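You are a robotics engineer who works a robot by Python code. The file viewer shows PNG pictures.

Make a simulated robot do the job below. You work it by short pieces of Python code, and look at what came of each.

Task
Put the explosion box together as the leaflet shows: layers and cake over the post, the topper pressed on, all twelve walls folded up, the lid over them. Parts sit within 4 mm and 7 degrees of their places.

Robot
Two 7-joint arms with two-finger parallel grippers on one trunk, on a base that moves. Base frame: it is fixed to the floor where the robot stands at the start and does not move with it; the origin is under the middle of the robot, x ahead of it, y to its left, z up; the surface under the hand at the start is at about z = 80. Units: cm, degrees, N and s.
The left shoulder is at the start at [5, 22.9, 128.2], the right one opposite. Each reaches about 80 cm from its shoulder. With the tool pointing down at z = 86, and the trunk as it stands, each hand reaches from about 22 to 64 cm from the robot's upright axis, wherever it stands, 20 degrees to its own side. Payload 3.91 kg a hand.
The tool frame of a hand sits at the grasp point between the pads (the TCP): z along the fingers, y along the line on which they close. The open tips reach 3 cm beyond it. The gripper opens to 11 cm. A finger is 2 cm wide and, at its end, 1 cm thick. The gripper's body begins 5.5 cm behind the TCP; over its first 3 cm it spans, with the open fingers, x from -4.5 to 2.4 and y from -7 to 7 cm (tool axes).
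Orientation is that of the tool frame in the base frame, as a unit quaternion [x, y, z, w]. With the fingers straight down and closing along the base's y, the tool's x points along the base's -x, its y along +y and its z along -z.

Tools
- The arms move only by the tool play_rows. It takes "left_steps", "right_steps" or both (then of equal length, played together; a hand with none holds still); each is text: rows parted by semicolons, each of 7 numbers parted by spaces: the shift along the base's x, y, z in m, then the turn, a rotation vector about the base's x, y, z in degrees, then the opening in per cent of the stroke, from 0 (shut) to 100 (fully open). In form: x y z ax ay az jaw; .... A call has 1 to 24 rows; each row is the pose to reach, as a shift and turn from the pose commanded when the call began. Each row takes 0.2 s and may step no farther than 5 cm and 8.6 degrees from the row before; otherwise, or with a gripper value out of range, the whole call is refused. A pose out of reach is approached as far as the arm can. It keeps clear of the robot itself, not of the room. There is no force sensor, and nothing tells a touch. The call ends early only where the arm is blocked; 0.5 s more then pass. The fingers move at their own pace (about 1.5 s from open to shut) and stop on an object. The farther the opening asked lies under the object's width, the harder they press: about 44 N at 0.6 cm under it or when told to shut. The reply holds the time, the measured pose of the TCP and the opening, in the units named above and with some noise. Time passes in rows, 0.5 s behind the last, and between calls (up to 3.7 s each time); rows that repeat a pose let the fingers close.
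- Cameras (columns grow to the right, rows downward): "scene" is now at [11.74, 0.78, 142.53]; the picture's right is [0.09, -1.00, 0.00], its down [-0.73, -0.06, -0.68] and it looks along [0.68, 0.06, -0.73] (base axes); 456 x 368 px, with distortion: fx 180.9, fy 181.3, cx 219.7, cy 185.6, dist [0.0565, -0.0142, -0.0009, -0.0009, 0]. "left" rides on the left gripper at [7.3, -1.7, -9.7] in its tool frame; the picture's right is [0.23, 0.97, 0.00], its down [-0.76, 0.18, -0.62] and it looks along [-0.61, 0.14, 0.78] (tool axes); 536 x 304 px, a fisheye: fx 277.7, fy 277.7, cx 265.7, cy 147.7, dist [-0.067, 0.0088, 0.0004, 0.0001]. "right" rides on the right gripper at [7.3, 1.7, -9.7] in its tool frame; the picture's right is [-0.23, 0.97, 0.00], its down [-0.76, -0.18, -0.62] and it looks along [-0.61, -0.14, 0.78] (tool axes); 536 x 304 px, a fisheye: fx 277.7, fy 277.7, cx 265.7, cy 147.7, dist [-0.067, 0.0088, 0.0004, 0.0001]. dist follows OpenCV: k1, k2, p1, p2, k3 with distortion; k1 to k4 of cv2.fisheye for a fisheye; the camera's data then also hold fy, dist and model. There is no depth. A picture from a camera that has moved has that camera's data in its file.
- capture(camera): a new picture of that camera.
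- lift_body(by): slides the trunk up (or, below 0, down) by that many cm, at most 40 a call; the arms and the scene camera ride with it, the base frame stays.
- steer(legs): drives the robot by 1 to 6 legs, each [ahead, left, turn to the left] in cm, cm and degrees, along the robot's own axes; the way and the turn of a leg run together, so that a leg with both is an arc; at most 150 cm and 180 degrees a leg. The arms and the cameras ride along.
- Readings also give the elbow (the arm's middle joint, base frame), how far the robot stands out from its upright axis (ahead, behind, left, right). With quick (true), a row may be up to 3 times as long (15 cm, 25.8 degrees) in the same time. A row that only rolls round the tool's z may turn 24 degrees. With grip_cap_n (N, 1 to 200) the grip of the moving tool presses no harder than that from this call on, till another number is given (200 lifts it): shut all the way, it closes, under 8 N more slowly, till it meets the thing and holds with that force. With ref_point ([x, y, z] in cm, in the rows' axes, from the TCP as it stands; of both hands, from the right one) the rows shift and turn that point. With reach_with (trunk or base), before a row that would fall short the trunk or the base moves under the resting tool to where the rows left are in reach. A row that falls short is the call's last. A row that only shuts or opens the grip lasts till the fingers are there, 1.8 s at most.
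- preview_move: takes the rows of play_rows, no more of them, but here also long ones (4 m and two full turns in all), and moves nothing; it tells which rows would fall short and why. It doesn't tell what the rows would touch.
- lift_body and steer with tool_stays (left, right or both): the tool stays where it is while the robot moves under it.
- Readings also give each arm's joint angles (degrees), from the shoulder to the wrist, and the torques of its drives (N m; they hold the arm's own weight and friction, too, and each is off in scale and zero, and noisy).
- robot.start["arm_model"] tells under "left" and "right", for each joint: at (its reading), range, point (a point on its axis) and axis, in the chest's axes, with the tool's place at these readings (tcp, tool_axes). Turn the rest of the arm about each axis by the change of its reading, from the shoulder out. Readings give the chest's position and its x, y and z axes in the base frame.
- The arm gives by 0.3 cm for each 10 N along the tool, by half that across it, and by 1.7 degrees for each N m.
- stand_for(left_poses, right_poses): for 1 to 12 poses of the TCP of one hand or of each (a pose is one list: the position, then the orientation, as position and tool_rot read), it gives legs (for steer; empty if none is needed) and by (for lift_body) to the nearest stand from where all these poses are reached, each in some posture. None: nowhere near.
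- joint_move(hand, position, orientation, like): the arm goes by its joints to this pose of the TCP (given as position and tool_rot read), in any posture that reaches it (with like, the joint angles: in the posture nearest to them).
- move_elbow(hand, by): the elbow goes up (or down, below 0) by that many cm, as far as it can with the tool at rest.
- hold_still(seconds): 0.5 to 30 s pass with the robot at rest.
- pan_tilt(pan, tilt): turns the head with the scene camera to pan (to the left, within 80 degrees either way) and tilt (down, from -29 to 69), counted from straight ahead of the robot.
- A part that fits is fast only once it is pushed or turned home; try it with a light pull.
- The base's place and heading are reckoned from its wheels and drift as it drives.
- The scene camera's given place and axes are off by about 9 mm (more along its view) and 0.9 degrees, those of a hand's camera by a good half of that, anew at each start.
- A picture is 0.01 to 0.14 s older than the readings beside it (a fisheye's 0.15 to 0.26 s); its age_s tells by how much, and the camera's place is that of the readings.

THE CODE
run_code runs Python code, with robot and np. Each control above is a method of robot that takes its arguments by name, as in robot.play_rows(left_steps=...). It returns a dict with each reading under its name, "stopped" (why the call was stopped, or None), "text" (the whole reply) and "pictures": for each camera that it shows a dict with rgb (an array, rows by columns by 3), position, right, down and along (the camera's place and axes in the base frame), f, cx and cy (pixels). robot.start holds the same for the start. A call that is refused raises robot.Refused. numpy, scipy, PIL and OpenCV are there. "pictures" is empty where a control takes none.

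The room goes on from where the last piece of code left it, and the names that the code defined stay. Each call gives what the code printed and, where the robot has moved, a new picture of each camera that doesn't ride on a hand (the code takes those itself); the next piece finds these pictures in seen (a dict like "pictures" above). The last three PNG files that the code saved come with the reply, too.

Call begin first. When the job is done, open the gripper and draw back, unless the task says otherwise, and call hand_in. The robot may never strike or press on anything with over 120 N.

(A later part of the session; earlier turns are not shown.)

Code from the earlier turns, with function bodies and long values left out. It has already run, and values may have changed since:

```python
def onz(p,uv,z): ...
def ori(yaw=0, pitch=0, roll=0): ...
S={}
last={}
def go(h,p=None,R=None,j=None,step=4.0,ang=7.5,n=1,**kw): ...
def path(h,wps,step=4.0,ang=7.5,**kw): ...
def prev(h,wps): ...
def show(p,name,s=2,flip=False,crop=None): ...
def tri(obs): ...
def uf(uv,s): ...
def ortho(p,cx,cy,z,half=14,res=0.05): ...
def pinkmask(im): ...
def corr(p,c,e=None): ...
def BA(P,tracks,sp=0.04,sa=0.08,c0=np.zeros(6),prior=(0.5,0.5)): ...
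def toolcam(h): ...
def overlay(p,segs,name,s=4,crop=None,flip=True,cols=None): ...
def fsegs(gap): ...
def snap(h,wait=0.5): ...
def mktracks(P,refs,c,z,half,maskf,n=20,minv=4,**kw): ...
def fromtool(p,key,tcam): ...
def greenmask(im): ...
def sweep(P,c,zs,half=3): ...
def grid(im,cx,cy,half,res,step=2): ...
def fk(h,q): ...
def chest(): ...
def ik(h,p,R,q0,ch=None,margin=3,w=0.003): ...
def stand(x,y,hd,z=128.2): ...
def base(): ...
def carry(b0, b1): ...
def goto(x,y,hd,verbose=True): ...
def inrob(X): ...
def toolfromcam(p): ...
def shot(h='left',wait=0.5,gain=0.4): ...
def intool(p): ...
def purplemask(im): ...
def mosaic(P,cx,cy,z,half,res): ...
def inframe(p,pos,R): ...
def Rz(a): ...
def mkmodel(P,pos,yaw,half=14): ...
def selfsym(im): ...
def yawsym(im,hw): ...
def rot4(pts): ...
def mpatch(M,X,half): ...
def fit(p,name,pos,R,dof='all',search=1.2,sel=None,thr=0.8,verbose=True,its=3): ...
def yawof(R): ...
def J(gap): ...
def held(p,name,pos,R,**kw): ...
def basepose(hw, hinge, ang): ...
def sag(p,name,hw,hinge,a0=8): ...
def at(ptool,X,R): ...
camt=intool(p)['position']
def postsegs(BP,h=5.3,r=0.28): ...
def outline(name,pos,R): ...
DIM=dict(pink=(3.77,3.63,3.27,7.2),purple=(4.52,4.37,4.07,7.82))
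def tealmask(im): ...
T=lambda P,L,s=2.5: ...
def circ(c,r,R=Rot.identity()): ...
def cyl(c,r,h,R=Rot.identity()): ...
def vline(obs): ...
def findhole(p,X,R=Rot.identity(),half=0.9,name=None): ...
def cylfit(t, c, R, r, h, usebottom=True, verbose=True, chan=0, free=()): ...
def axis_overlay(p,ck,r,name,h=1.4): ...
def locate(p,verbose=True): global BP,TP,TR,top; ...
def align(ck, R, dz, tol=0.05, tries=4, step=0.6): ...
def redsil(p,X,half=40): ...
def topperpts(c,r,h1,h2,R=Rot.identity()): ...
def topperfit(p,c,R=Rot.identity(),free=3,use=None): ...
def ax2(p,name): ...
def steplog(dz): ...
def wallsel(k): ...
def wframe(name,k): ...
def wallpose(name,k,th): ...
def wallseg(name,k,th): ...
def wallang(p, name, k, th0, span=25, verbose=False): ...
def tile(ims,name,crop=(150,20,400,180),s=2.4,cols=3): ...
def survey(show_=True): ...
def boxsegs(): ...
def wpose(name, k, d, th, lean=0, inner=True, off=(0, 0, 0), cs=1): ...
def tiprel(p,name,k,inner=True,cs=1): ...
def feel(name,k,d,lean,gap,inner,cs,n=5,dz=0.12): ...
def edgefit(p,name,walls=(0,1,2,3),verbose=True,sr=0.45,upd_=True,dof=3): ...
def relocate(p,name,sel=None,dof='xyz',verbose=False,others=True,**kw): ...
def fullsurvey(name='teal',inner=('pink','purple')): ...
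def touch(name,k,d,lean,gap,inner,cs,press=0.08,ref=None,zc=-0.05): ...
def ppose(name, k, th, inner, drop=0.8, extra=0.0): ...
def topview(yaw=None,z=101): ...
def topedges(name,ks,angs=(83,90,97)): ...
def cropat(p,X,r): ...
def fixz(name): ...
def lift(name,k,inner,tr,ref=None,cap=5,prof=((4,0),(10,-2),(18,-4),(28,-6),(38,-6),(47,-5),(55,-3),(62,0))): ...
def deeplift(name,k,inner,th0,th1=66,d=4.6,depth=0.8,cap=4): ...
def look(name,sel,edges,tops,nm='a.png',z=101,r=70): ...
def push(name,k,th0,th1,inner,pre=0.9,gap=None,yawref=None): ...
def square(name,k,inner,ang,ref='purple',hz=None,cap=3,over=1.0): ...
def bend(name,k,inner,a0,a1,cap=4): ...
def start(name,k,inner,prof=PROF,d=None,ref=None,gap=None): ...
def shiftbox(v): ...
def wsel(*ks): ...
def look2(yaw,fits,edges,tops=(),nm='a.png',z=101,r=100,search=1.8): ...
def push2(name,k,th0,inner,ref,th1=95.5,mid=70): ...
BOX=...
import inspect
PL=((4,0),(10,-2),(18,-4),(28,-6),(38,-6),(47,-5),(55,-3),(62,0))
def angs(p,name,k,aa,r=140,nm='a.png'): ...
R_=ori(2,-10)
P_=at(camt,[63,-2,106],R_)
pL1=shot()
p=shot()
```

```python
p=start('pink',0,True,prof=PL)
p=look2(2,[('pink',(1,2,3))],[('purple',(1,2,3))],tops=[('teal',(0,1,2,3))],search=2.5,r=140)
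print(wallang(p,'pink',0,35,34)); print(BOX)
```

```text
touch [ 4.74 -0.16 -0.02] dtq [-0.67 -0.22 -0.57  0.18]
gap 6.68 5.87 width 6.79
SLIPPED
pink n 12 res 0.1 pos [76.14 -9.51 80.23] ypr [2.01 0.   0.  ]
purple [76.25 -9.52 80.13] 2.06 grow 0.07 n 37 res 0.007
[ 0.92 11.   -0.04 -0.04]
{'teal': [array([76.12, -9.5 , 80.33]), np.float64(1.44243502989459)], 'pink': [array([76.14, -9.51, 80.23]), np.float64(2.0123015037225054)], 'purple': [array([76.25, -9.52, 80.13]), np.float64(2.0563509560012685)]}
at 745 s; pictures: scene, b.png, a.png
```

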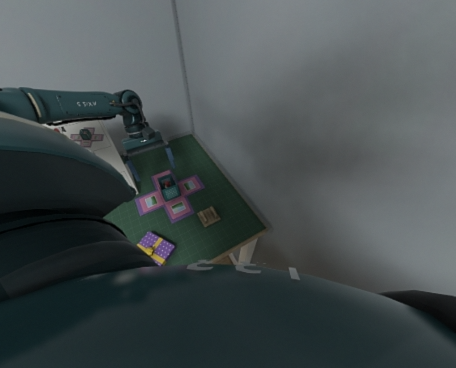

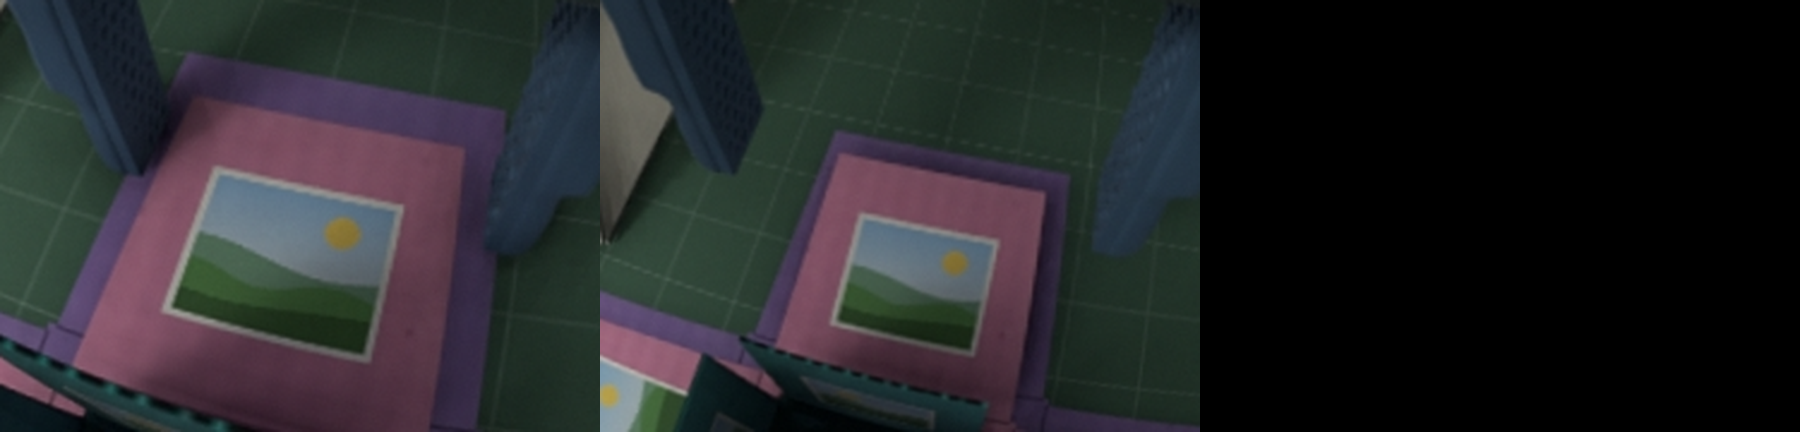

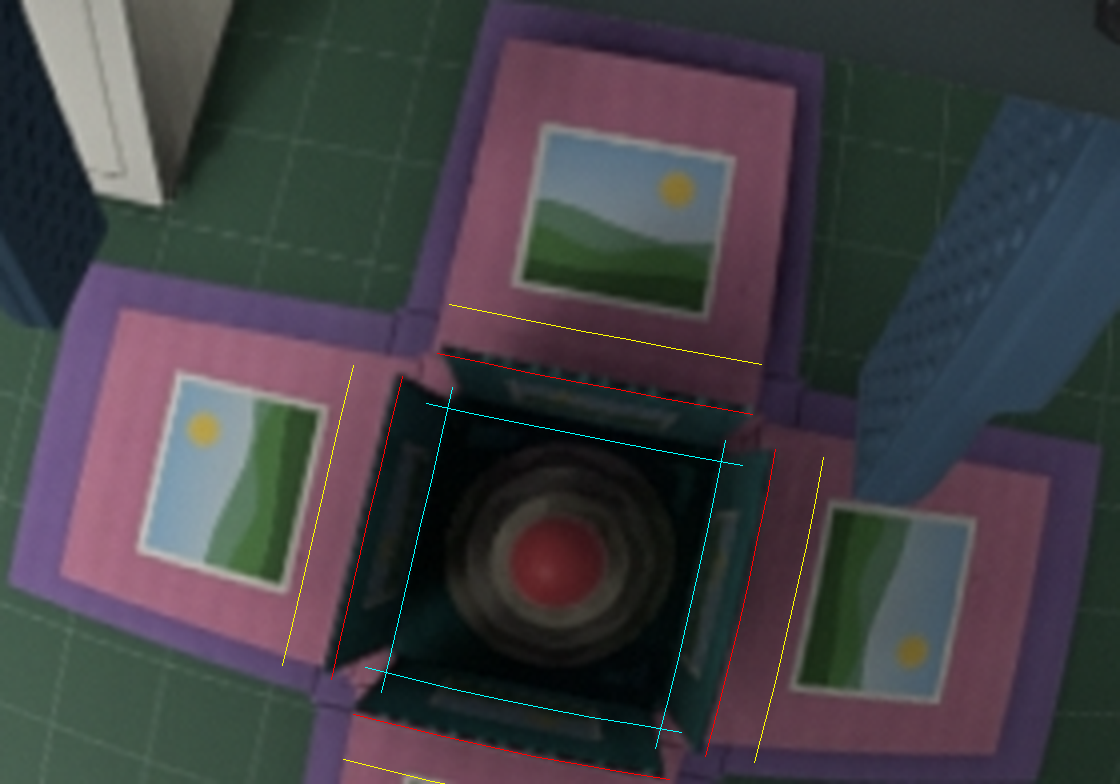

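```python
def qpose(name,k,th,inner,drop,extra,lean):
    h,w0,w1,L=DIM[name]; H,R=wframe(name,k); t=np.radians(th); yw=BOX[name][1]+90*k
    Rt=ori(yw,-lean) if inner else ori(yw+180,lean)
    return at(np.array([1 if inner else -1,0,3.-drop]),H+R.apply([L*np.cos(t)+0.08+extra,0,L*np.sin(t)]),Rt),Rt
def push3(name,k,th0,inner,lean0=15,th1=76,dry=False):
    L=DIM[name][3]; l0=np.radians(lean0); d0=min(1.6,(L*np.sin(np.radians(th0))-0.15-2*np.sin(l0))/np.cos(l0))
    gap=dict(teal=2.0,pink=3.4,purple=5.0)[name]
    drop=lambda t: d0+(max(d0,1.1)-d0)*np.clip((t-35)/20,0,1)
    ln=lambda t: lean0*np.clip((65-t)/30,0,1)
    ex=lambda t: -0.2*np.clip((76-t)/30,0,1)
    W=lambda t,e=None: qpose(name,k,t,inner,drop(t),ex(t) if e is None else e,ln(t))
    P_,R_=W(th0,0.8); top_=BOX['purple'][0][2]+8+3+1.5; print('drop',round(d0,2))
    if dry: prev('left',[([P_[0],P_[1],top_],R_),(P_,R_),W(40),W(th1)]); return
    go('left',[P_[0],P_[1],max(top_,S['left']['p'][2]-8)],R_,J(gap),grip_cap_n=30,verbose=False); go('left',[P_[0],P_[1],top_],n=2,verbose=False)
    go('left',P_+[0,0,1],R_,step=1.5,verbose=False); p0=shot(); go('left',P_,R_,step=0.5,verbose=False)
    go('left',*W(th0),step=0.25,verbose=False)
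    ths=np.linspace(th0,th1,int((th1-th0)/3)+2)[1:]
    path('left',[(*W(t),None) for t in ths],step=0.45,verbose=False)
    p1=shot(gain=0)
    path('left',[(*W(th1,1.6),None)],step=0.5,verbose=False)
    go('left',[*S['left']['p'][:2],top_+1],step=2,verbose=False)
    tile([p0,p1],'b.png',crop=(150,0,400,180))
    return p0,p1
push3('pink',0,11,True,15,dry=True)
push3('pink',0,11,True,15)
p=look2(2,[('pink',(1,2,3))],[('purple',(1,2,3))],tops=[('teal',(0,1,2,3))],search=2.0,r=140)
print(wallang(p,'pink',0,45,34)); print(BOX)
```

```text
drop 0.73
every row is in reach
drop 0.73
pink n 12 res 0.09 pos [75.1  -9.43 80.13] ypr [1.74 0.   0.  ]
purple [75.21 -9.47 80.03] 1.55 grow 0.06 n 37 res 0.009
[ 0.84 61.   -0.12 -0.04]
{'teal': [array([75.08, -9.42, 80.23]), np.float64(1.1709261249938951)], 'pink': [array([75.1 , -9.43, 80.13]), np.float64(1.7407925988218105)], 'purple': [array([75.21, -9.47, 80.03]), np.float64(1.5450107432786193)]}
at 761 s; pictures: scene, b.png, a.png
```

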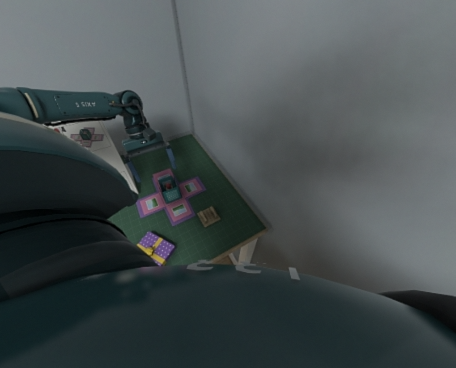

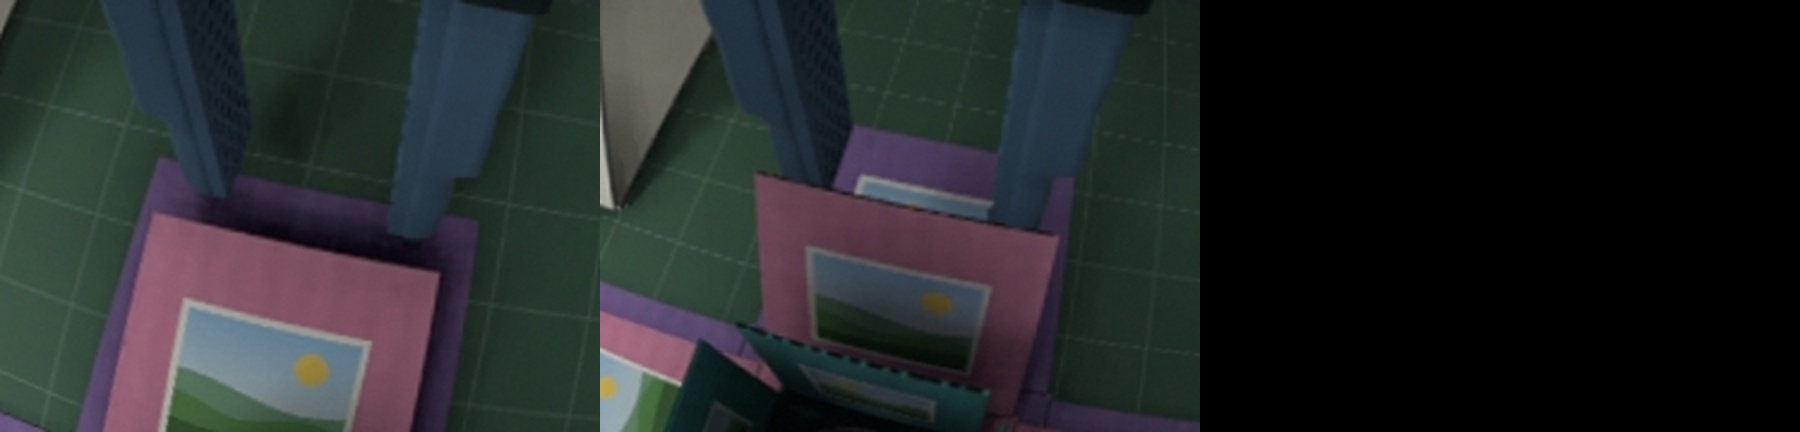

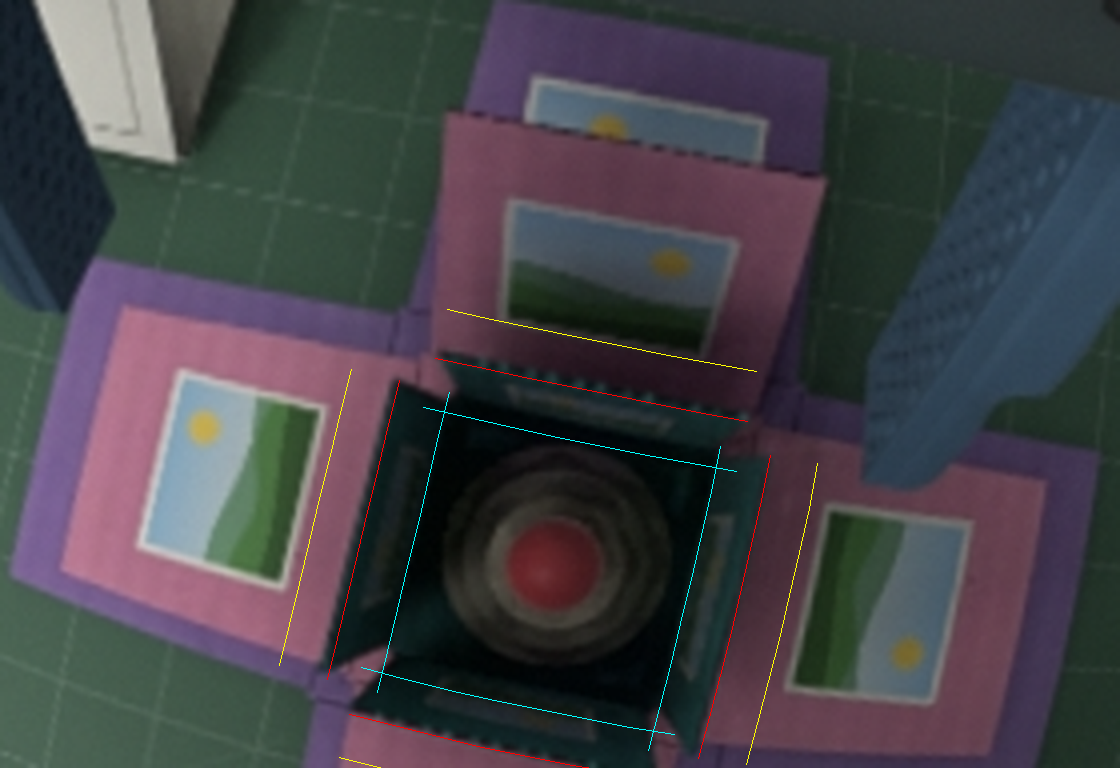

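```python
pp=push('pink',0,60,95.5,True,pre=0.6)
p=look2(2,[('pink',(1,2,3))],[('purple',(0,1,2,3))],tops=[('teal',(0,1,2,3)),('pink',(0,))],r=120)
print(BOX)
```

```text
pink n 13 res 0.11 pos [75.02 -9.48 80.22] ypr [1.64 0.   0.  ]
purple [75.13 -9.51 80.12] 1.46 grow 0.07 n 58 res 0.01
{'teal': [array([75.01, -9.46, 80.32]), np.float64(1.0738127095980874)], 'pink': [array([75.02, -9.48, 80.22]), np.float64(1.6436791834260027)], 'purple': [array([75.13, -9.51, 80.12]), np.float64(1.4642145342878679)]}
at 774 s; pictures: scene, a.png
```

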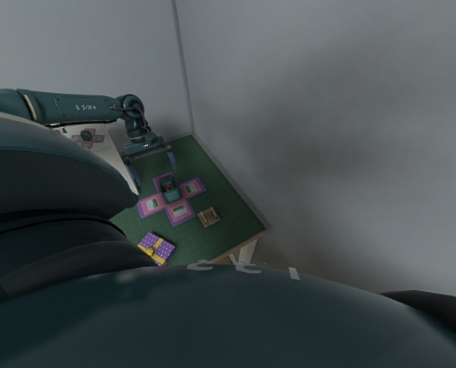

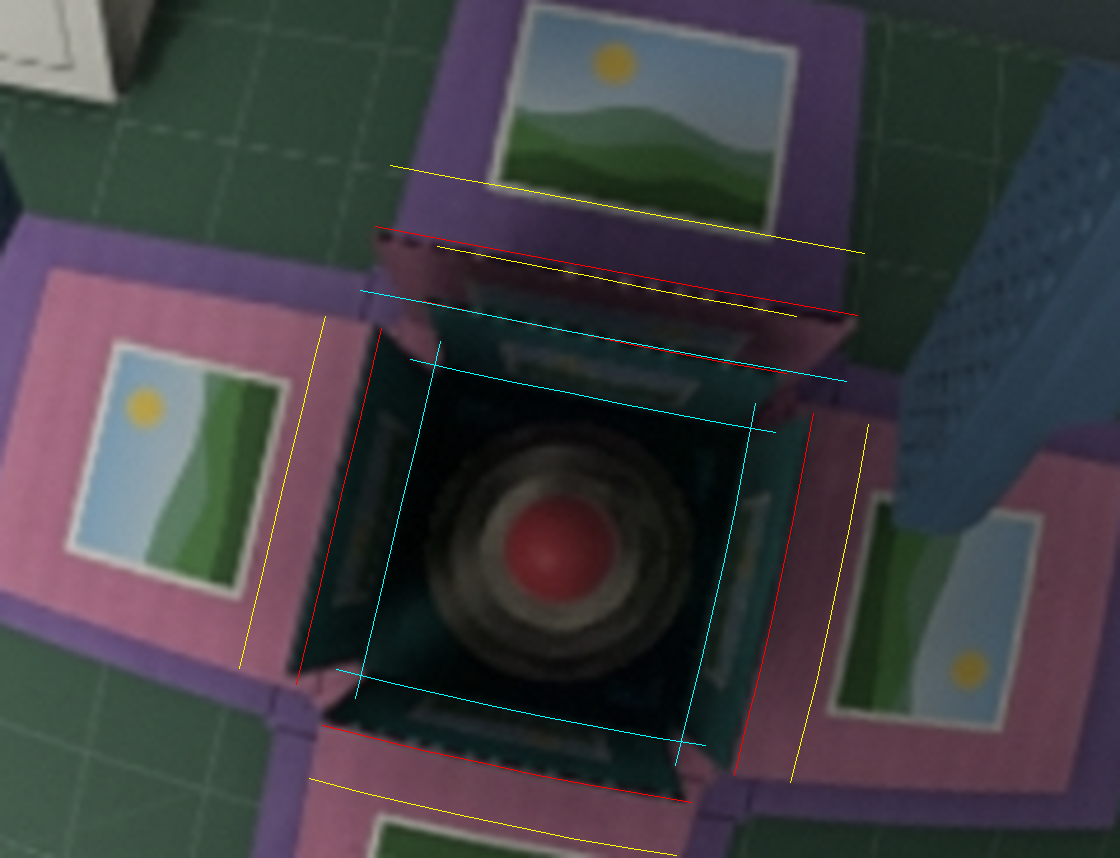

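```python
def hover(name,k,inner,hz=13):
    h,w0,w1,L=DIM[name]; d=L-2.4; wd=2*(w0+(w1-w0)*d/L)
    P_,R_=wpose(name,k,d,0,0,inner,(0,0,hz))
    go('left',P_,R_,J(wd+0.75),grip_cap_n=30,verbose=False); go('left',n=2,verbose=False)
hover('pink',3,False)
p=start('pink',3,False,prof=PL)
p=look2(2,[('pink',(1,2))],[('purple',(0,1,2))],tops=[('teal',(0,1,2,3)),('pink',(0,))],search=2.5,r=140)
print(wallang(p,'pink',3,35,34)); print(BOX)
```

```text
touch [ 4.77  0.04 -0.06] dtq [-0.61  0.11 -0.43  0.11]
gap 6.73 6.61 width 6.78
pink n 7 res 0.12 pos [75.21 -8.24 80.24] ypr [1.17 0.   0.  ]
purple [75.29 -8.36 80.14] 1.3 grow 0.07 n 34 res 0.006
[ 0.88 35.    0.    0.08]
{'teal': [array([75.2 , -8.23, 80.34]), np.float64(0.5990197795662291)], 'pink': [array([75.21, -8.24, 80.24]), np.float64(1.1688862533941444)], 'purple': [array([75.29, -8.36, 80.14]), np.float64(1.2991043672206675)]}
at 794 s; pictures: scene, b.png, a.png
```

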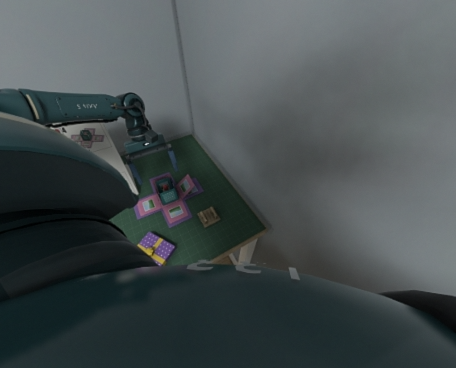

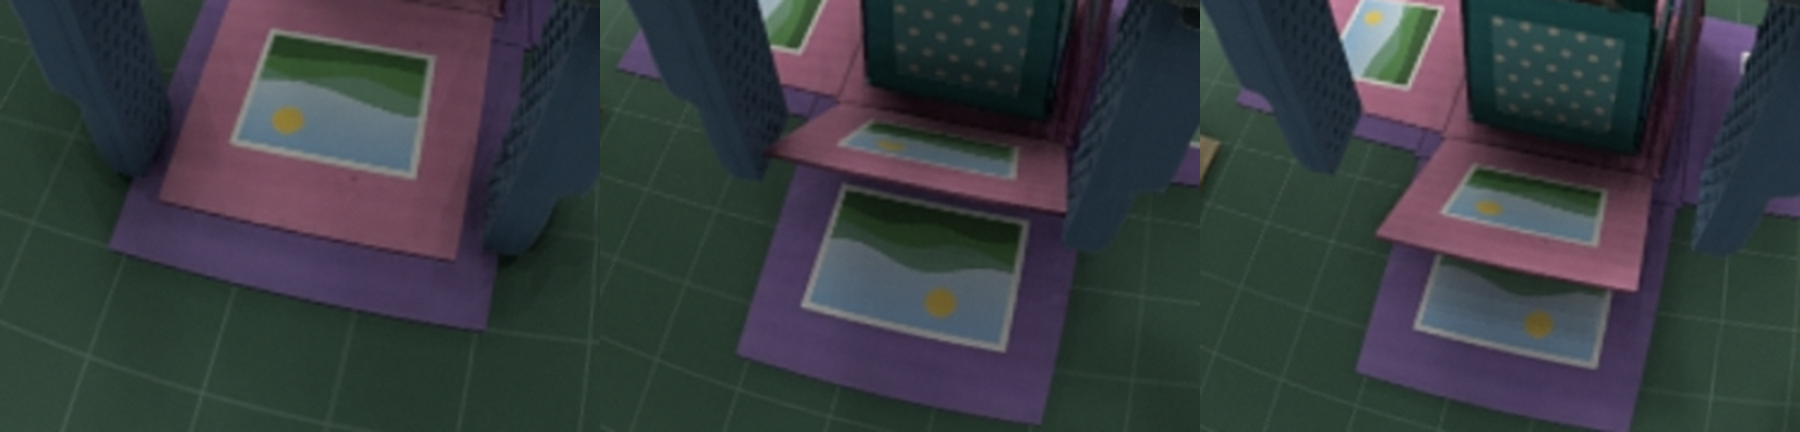

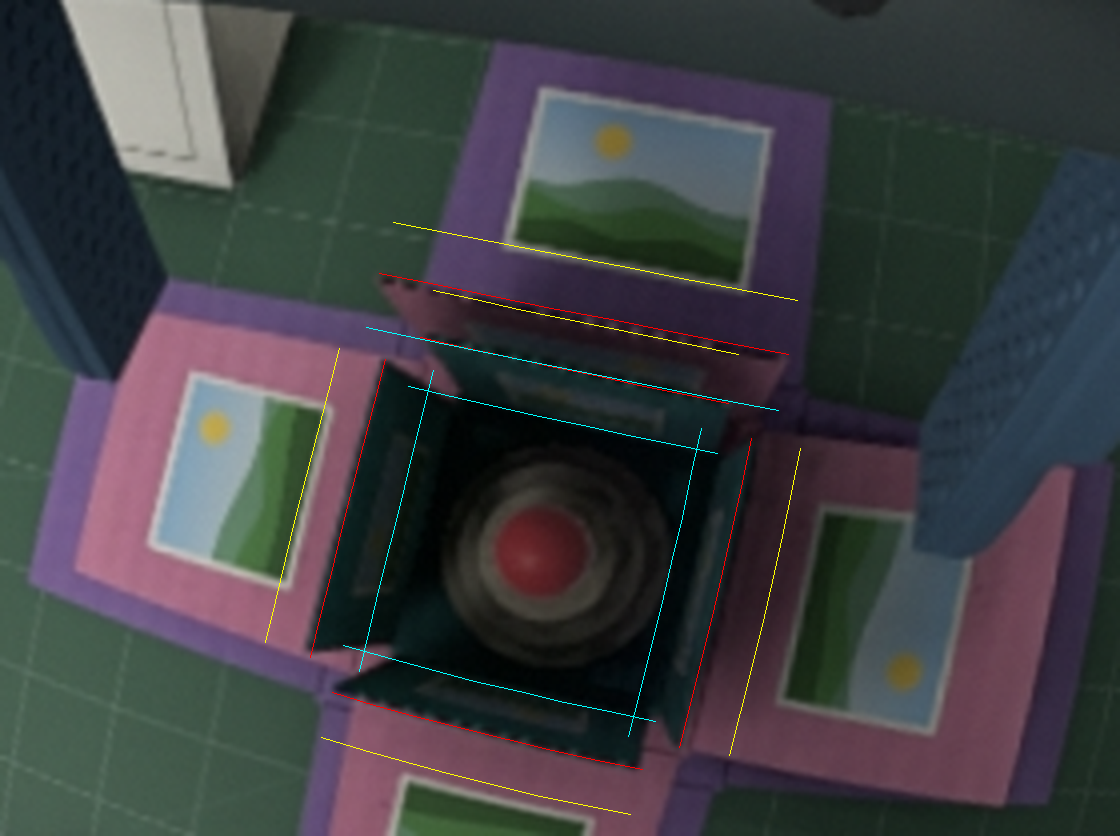

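```python
push3('pink',3,35,False,0)
p=look2(2,[('pink',(1,2))],[('purple',(0,1,2))],tops=[('teal',(0,1,2,3)),('pink',(0,))],search=2.0,r=140)
a=wallang(p,'pink',3,55,24); print(a); print(BOX)
```

```text
drop 1.6
pink n 7 res 0.12 pos [75.14 -8.17 80.23] ypr [1.04 0.   0.  ]
purple [75.23 -8.29 80.13] 1.33 grow 0.07 n 36 res 0.006
[ 0.86 69.    0.    0.2 ]
{'teal': [array([75.13, -8.16, 80.33]), np.float64(0.47135258246350564)], 'pink': [array([75.14, -8.17, 80.23]), np.float64(1.041219056291421)], 'purple': [array([75.23, -8.29, 80.13]), np.float64(1.3333439352153758)]}
at 811 s; pictures: scene, b.png, a.png
```

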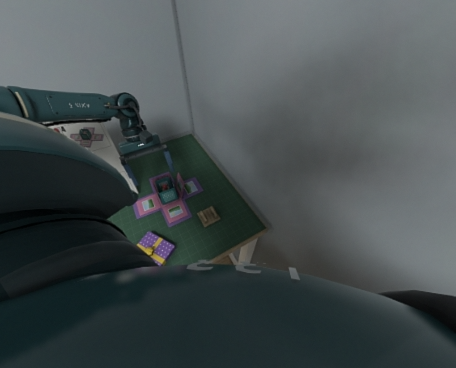

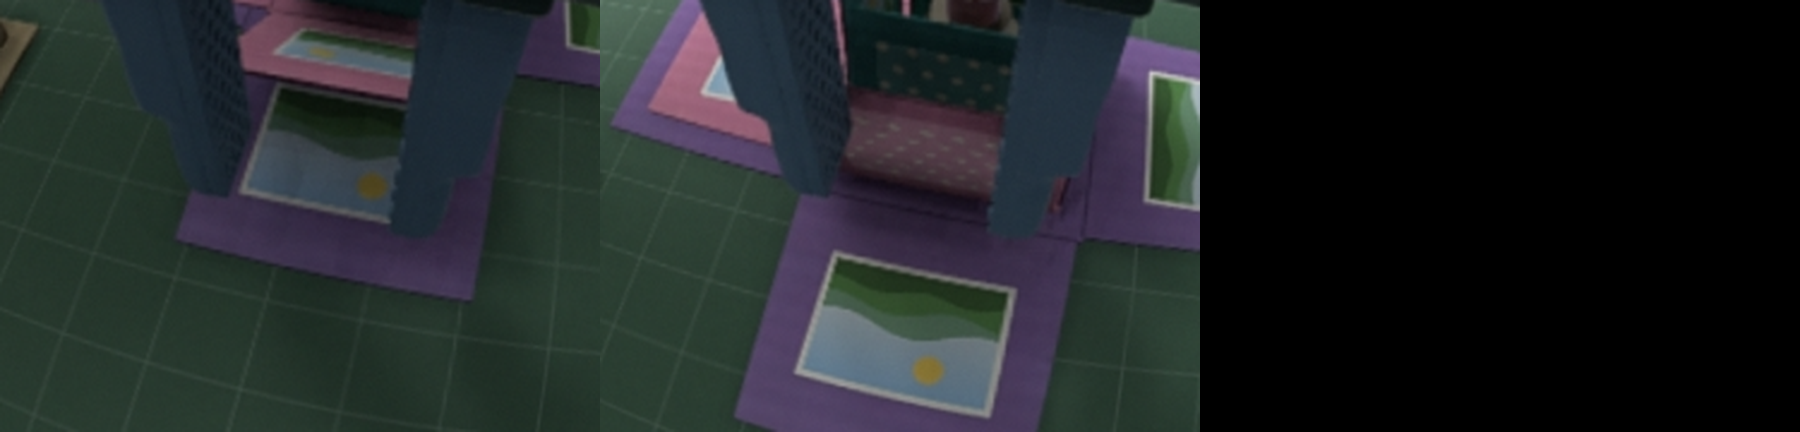

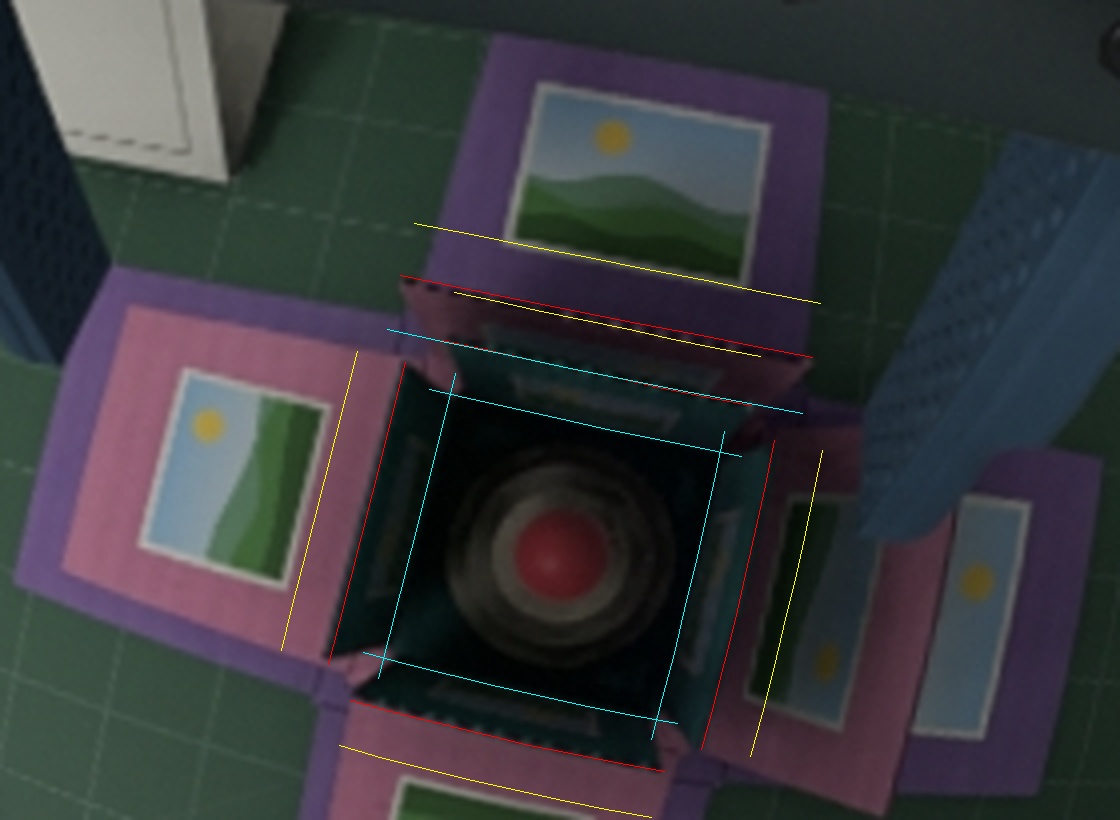

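```python
pp=push('pink',3,68,95.5,False,pre=0.6)
p=look2(2,[('pink',(1,2)),('purple',(0,3))],[('purple',(0,1,2,3))],tops=[('teal',(0,1,2,3)),('pink',(0,3))],r=120)
print(BOX)
prev('left',[wpose('pink',1,4.8,0,0,True,(0,0,12)),wpose('pink',1,4.8,0,0,True),wpose('pink',1,4.8,40,-6,True),ppose('pink',1,20,True,2,0.9)])
```

```text
pink n 7 res 0.12 pos [75.12 -8.29 80.26] ypr [1.07 0.   0.  ]
purple n 11 res 0.07 pos [75.21 -8.4  80.16] ypr [1.3 0.  0. ]
purple [75.2  -8.41 80.16] 1.35 grow 0.06 n 55 res 0.009
{'teal': [array([75.1 , -8.28, 80.36]), np.float64(0.5009663119380747)], 'pink': [array([75.12, -8.29, 80.26]), np.float64(1.07083278576599)], 'purple': [array([75.2 , -8.41, 80.16]), np.float64(1.3484513101450124)]}
every row is in reach
at 827 s; pictures: scene, a.png
```

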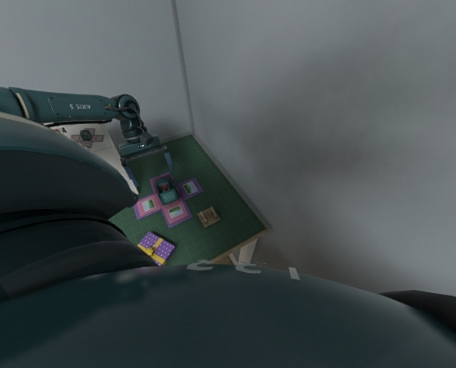

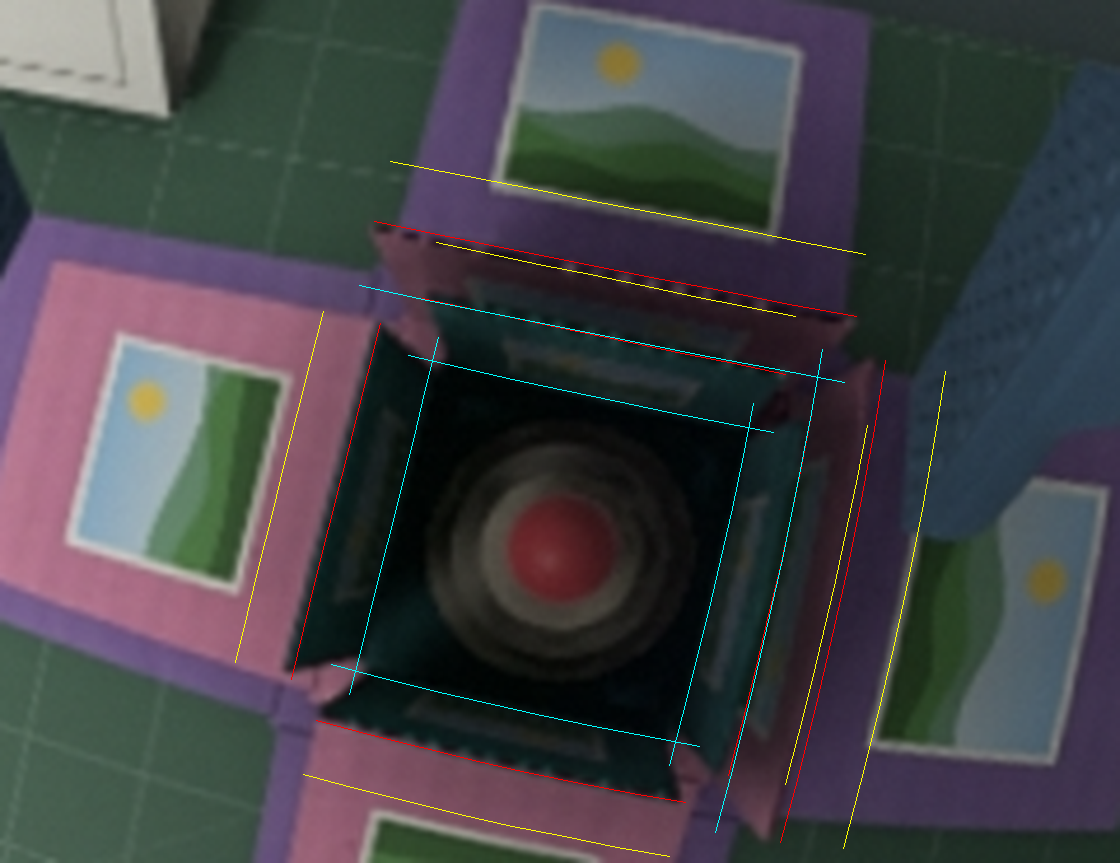

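```python
hover('pink',1,True)
p=start('pink',1,True,prof=PL)
p=look2(2,[('purple',(0,3)),('pink',(2,))],[('purple',(0,2,3))],tops=[('teal',(0,1,2,3)),('pink',(0,3))],search=2.5,r=140)
print(wallang(p,'pink',1,35,34)); print(BOX)
```

```text
touch [ 4.73 -0.02 -0.12] dtq [-0.02  0.04 -0.32 -0.34]
gap 6.75 6.57 width 6.79
purple n 11 res 0.07 pos [75.35 -9.06 80.07] ypr [1.09 0.   0.  ]
fit failed 1
purple [75.36 -9.06 80.07] 1.12 grow 0.07 n 35 res 0.01
[ 0.94 29.    0.04 -0.36]
{'teal': [array([75.25, -8.92, 80.27]), np.float64(0.2425177959471474)], 'pink': [array([75.26, -8.94, 80.17]), np.float64(0.8123842697750627)], 'purple': [array([75.36, -9.06, 80.07]), np.float64(1.1192216398507302)]}
at 847 s; pictures: scene, b.png, a.png
```

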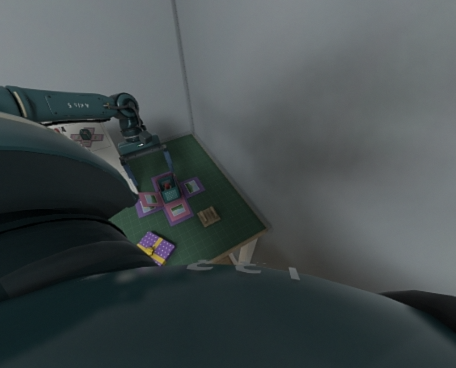

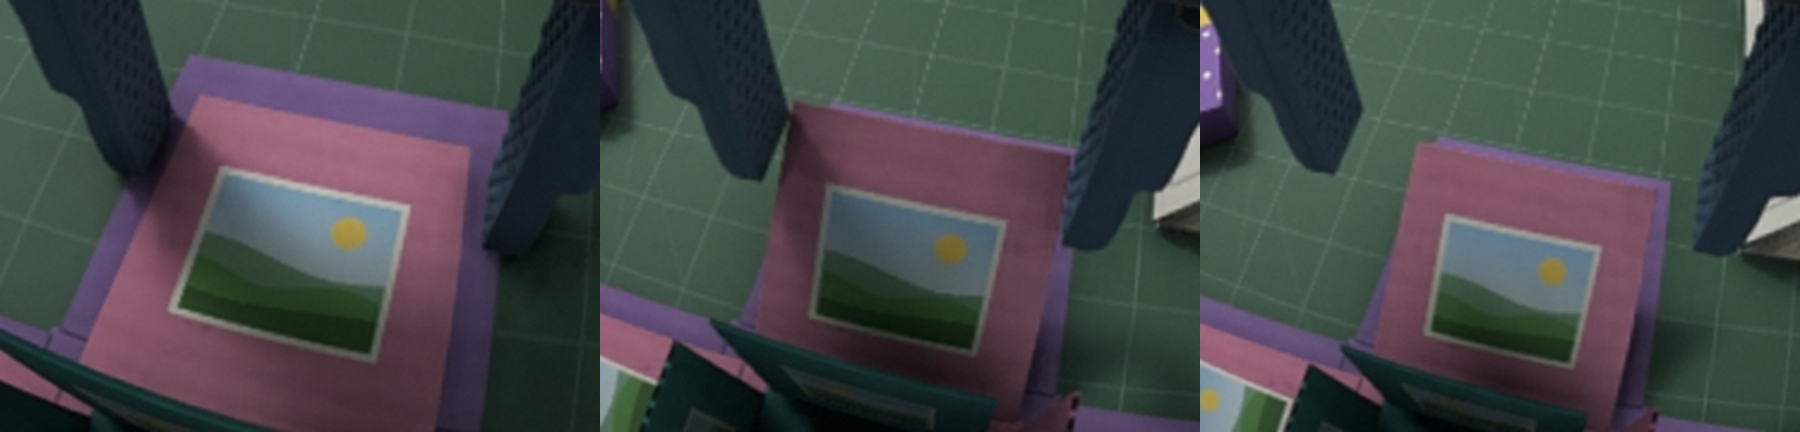

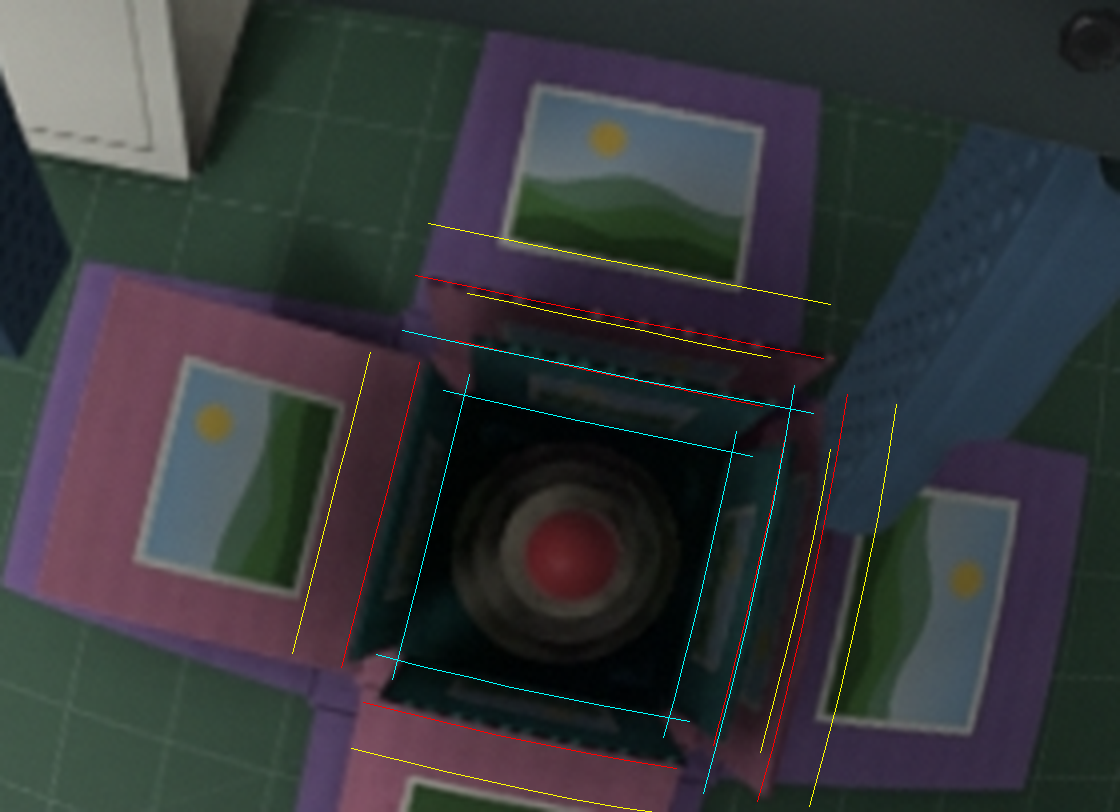

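```python
BOX['pink'][0][1]=BOX['purple'][0][1]-0.12; BOX['teal'][0][1]=BOX['purple'][0][1]-0.05
push3('pink',1,28,True,8)
p=look2(2,[('purple',(0,3))],[('purple',(0,2,3))],tops=[('teal',(0,1,2,3)),('pink',(0,3))],search=2.0,r=140)
a=wallang(p,'pink',1,55,24); print(a); print(BOX)
```

```text
drop 1.6
purple n 11 res 0.06 pos [75.33 -9.09 80.1 ] ypr [1.11 0.   0.  ]
purple [75.33 -9.08 80.1 ] 1.04 grow 0.07 n 29 res 0.009
[ 0.87 69.    0.08 -0.08]
{'teal': [array([75.22, -9.14, 80.3 ]), np.float64(0.23398300947919393)], 'pink': [array([75.24, -9.21, 80.2 ]), np.float64(0.8038494833071093)], 'purple': [array([75.33, -9.08, 80.1 ]), np.float64(1.042889681808331)]}
at 865 s; pictures: scene, b.png, a.png
```

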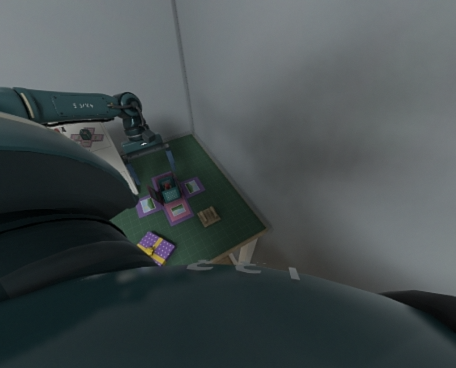

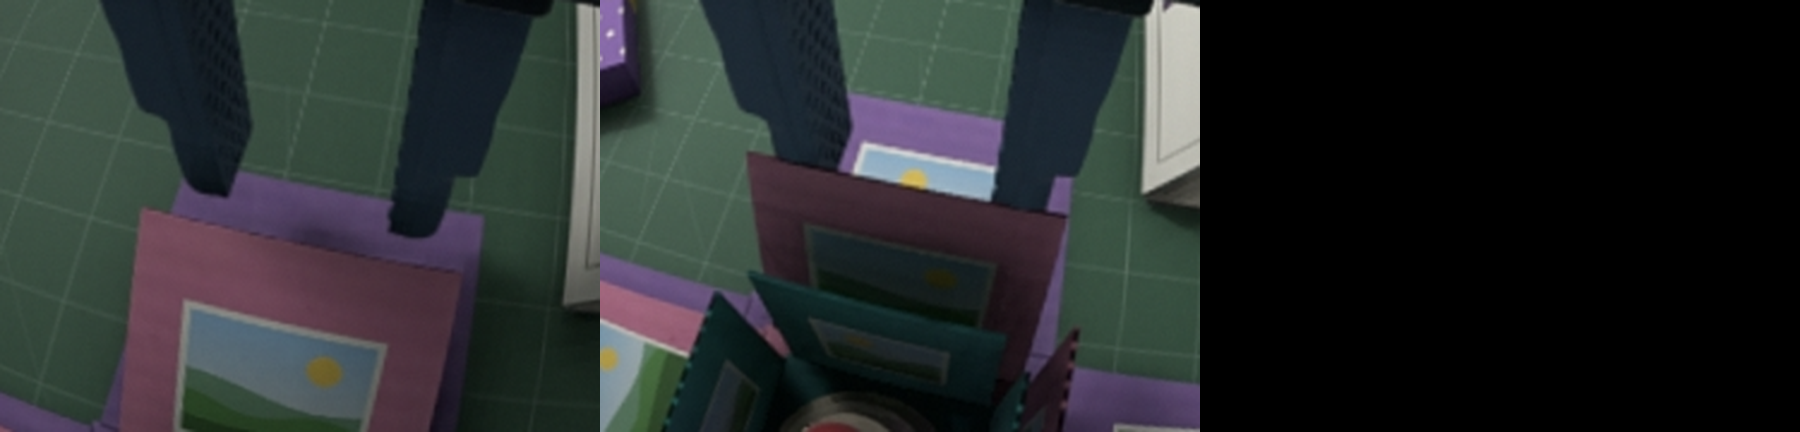

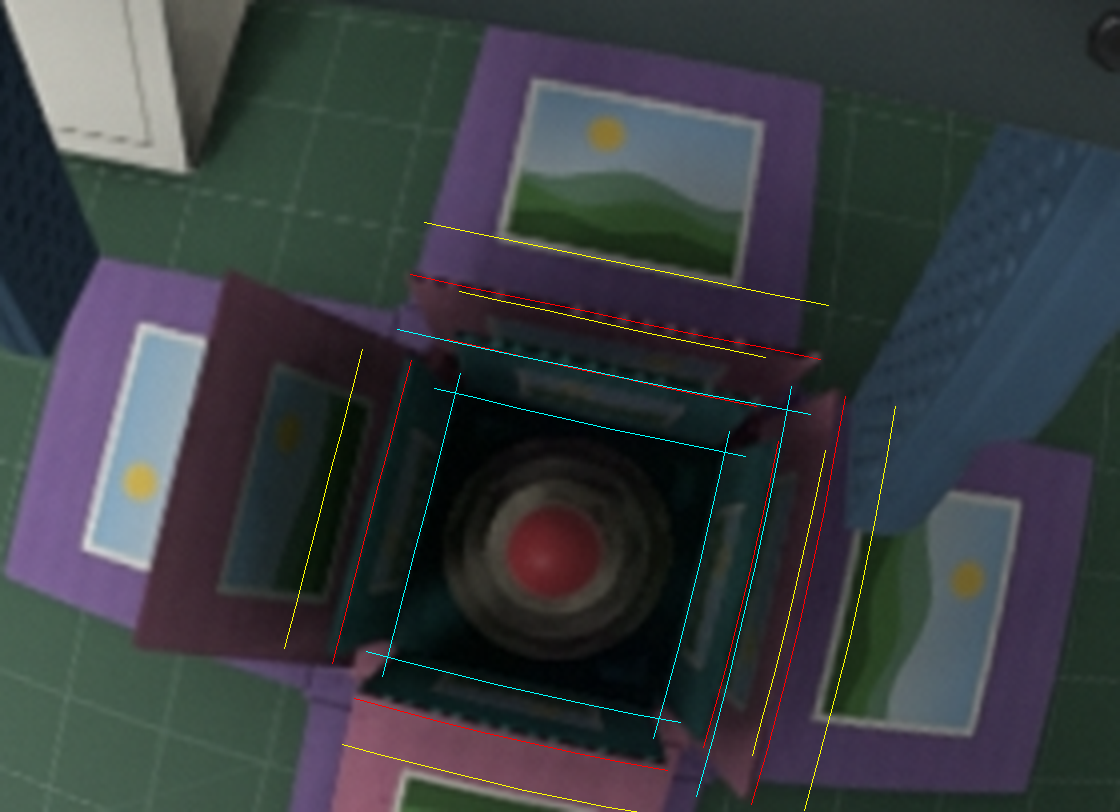

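```python
pp=push('pink',1,68,95.3,True,pre=0.6)
p=look2(2,[('purple',(0,1,3))],[('purple',(0,1,2,3))],tops=[('teal',(0,1,2,3)),('pink',(0,1,3))],r=120)
print(BOX)
prev('left',[wpose('pink',2,4.8,0,0,False,(0,0,13)),wpose('pink',2,4.8,0,0,False),wpose('pink',2,4.8,40,-6,False),ppose('pink',2,20,False,2,0.9)])
```

```text
purple n 17 res 0.05 pos [75.37 -9.11 80.13] ypr [1.08 0.   0.  ]
purple [75.37 -9.11 80.13] 1.17 grow 0.06 n 53 res 0.011
{'teal': [array([75.26, -9.17, 80.33]), np.float64(0.27585149774900786)], 'pink': [array([75.28, -9.24, 80.23]), np.float64(0.8457179715769232)], 'purple': [array([75.37, -9.11, 80.13]), np.float64(1.1653288889753017)]}
every row is in reach
at 880 s; pictures: scene, a.png
```

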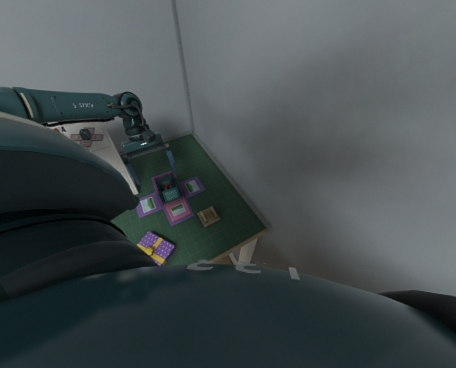

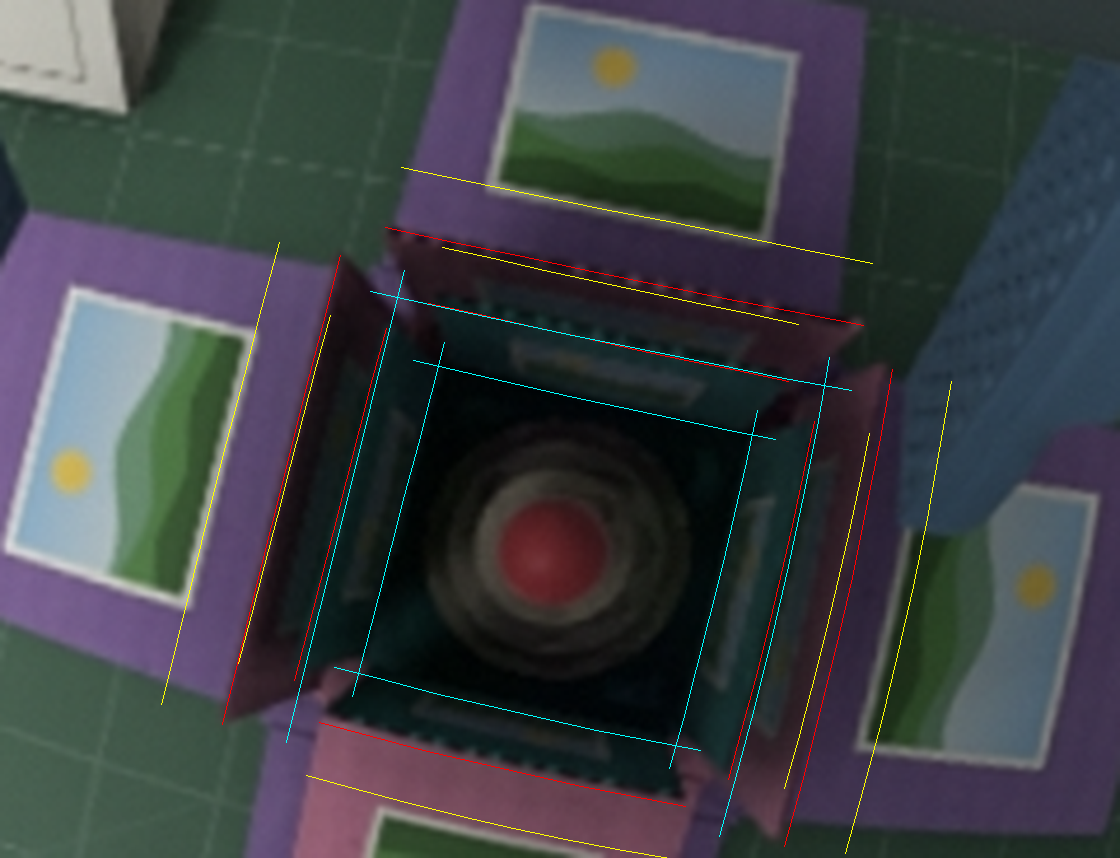

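```python
hover('pink',2,False,10)
p=start('pink',2,False,prof=PL); print(last['left_joint angles'])
p=look2(2,[('purple',(0,1,3))],[('purple',(0,1,3))],tops=[('teal',(0,1,2,3)),('pink',(0,1,3))],search=2.5,r=140)
print(BOX)
R_=ori(1,-10); go('left',at(camt,BOX['purple'][0]*[1,1,0]+[-9,0,105],R_),R_,verbose=False); go('left',n=3,verbose=False)
p=shot(); print(wallang(p,'pink',2,30,29)); overlay(p,[wallseg('pink',2,a) for a in (10,25,40)],'c.png',2,cols=['yellow','red','cyan'])
```

```text
touch [ 4.68 -0.05 -0.01] dtq [-0.46 -0.14 -0.51 -0.2 ]
gap 6.75 5.98 width 6.79
SLIPPED
[39.2, 89.3, -68.2, 123.6, -107.7, 66.3, -78.7]
purple n 17 res 0.05 pos [75.4  -9.09 80.11] ypr [1.04 0.   0.  ]
purple [75.38 -9.09 80.11] 1.09 grow 0.06 n 53 res 0.011
{'teal': [array([75.29, -9.15, 80.31]), np.float64(0.1455821123677855)], 'pink': [array([75.31, -9.22, 80.21]), np.float64(0.7154485861957008)], 'purple': [array([75.38, -9.09, 80.11]), np.float64(1.0852947169040144)]}
[0.99 3.   0.24 0.08]
at 899 s; pictures: scene, b.png, a.png, c.png
```

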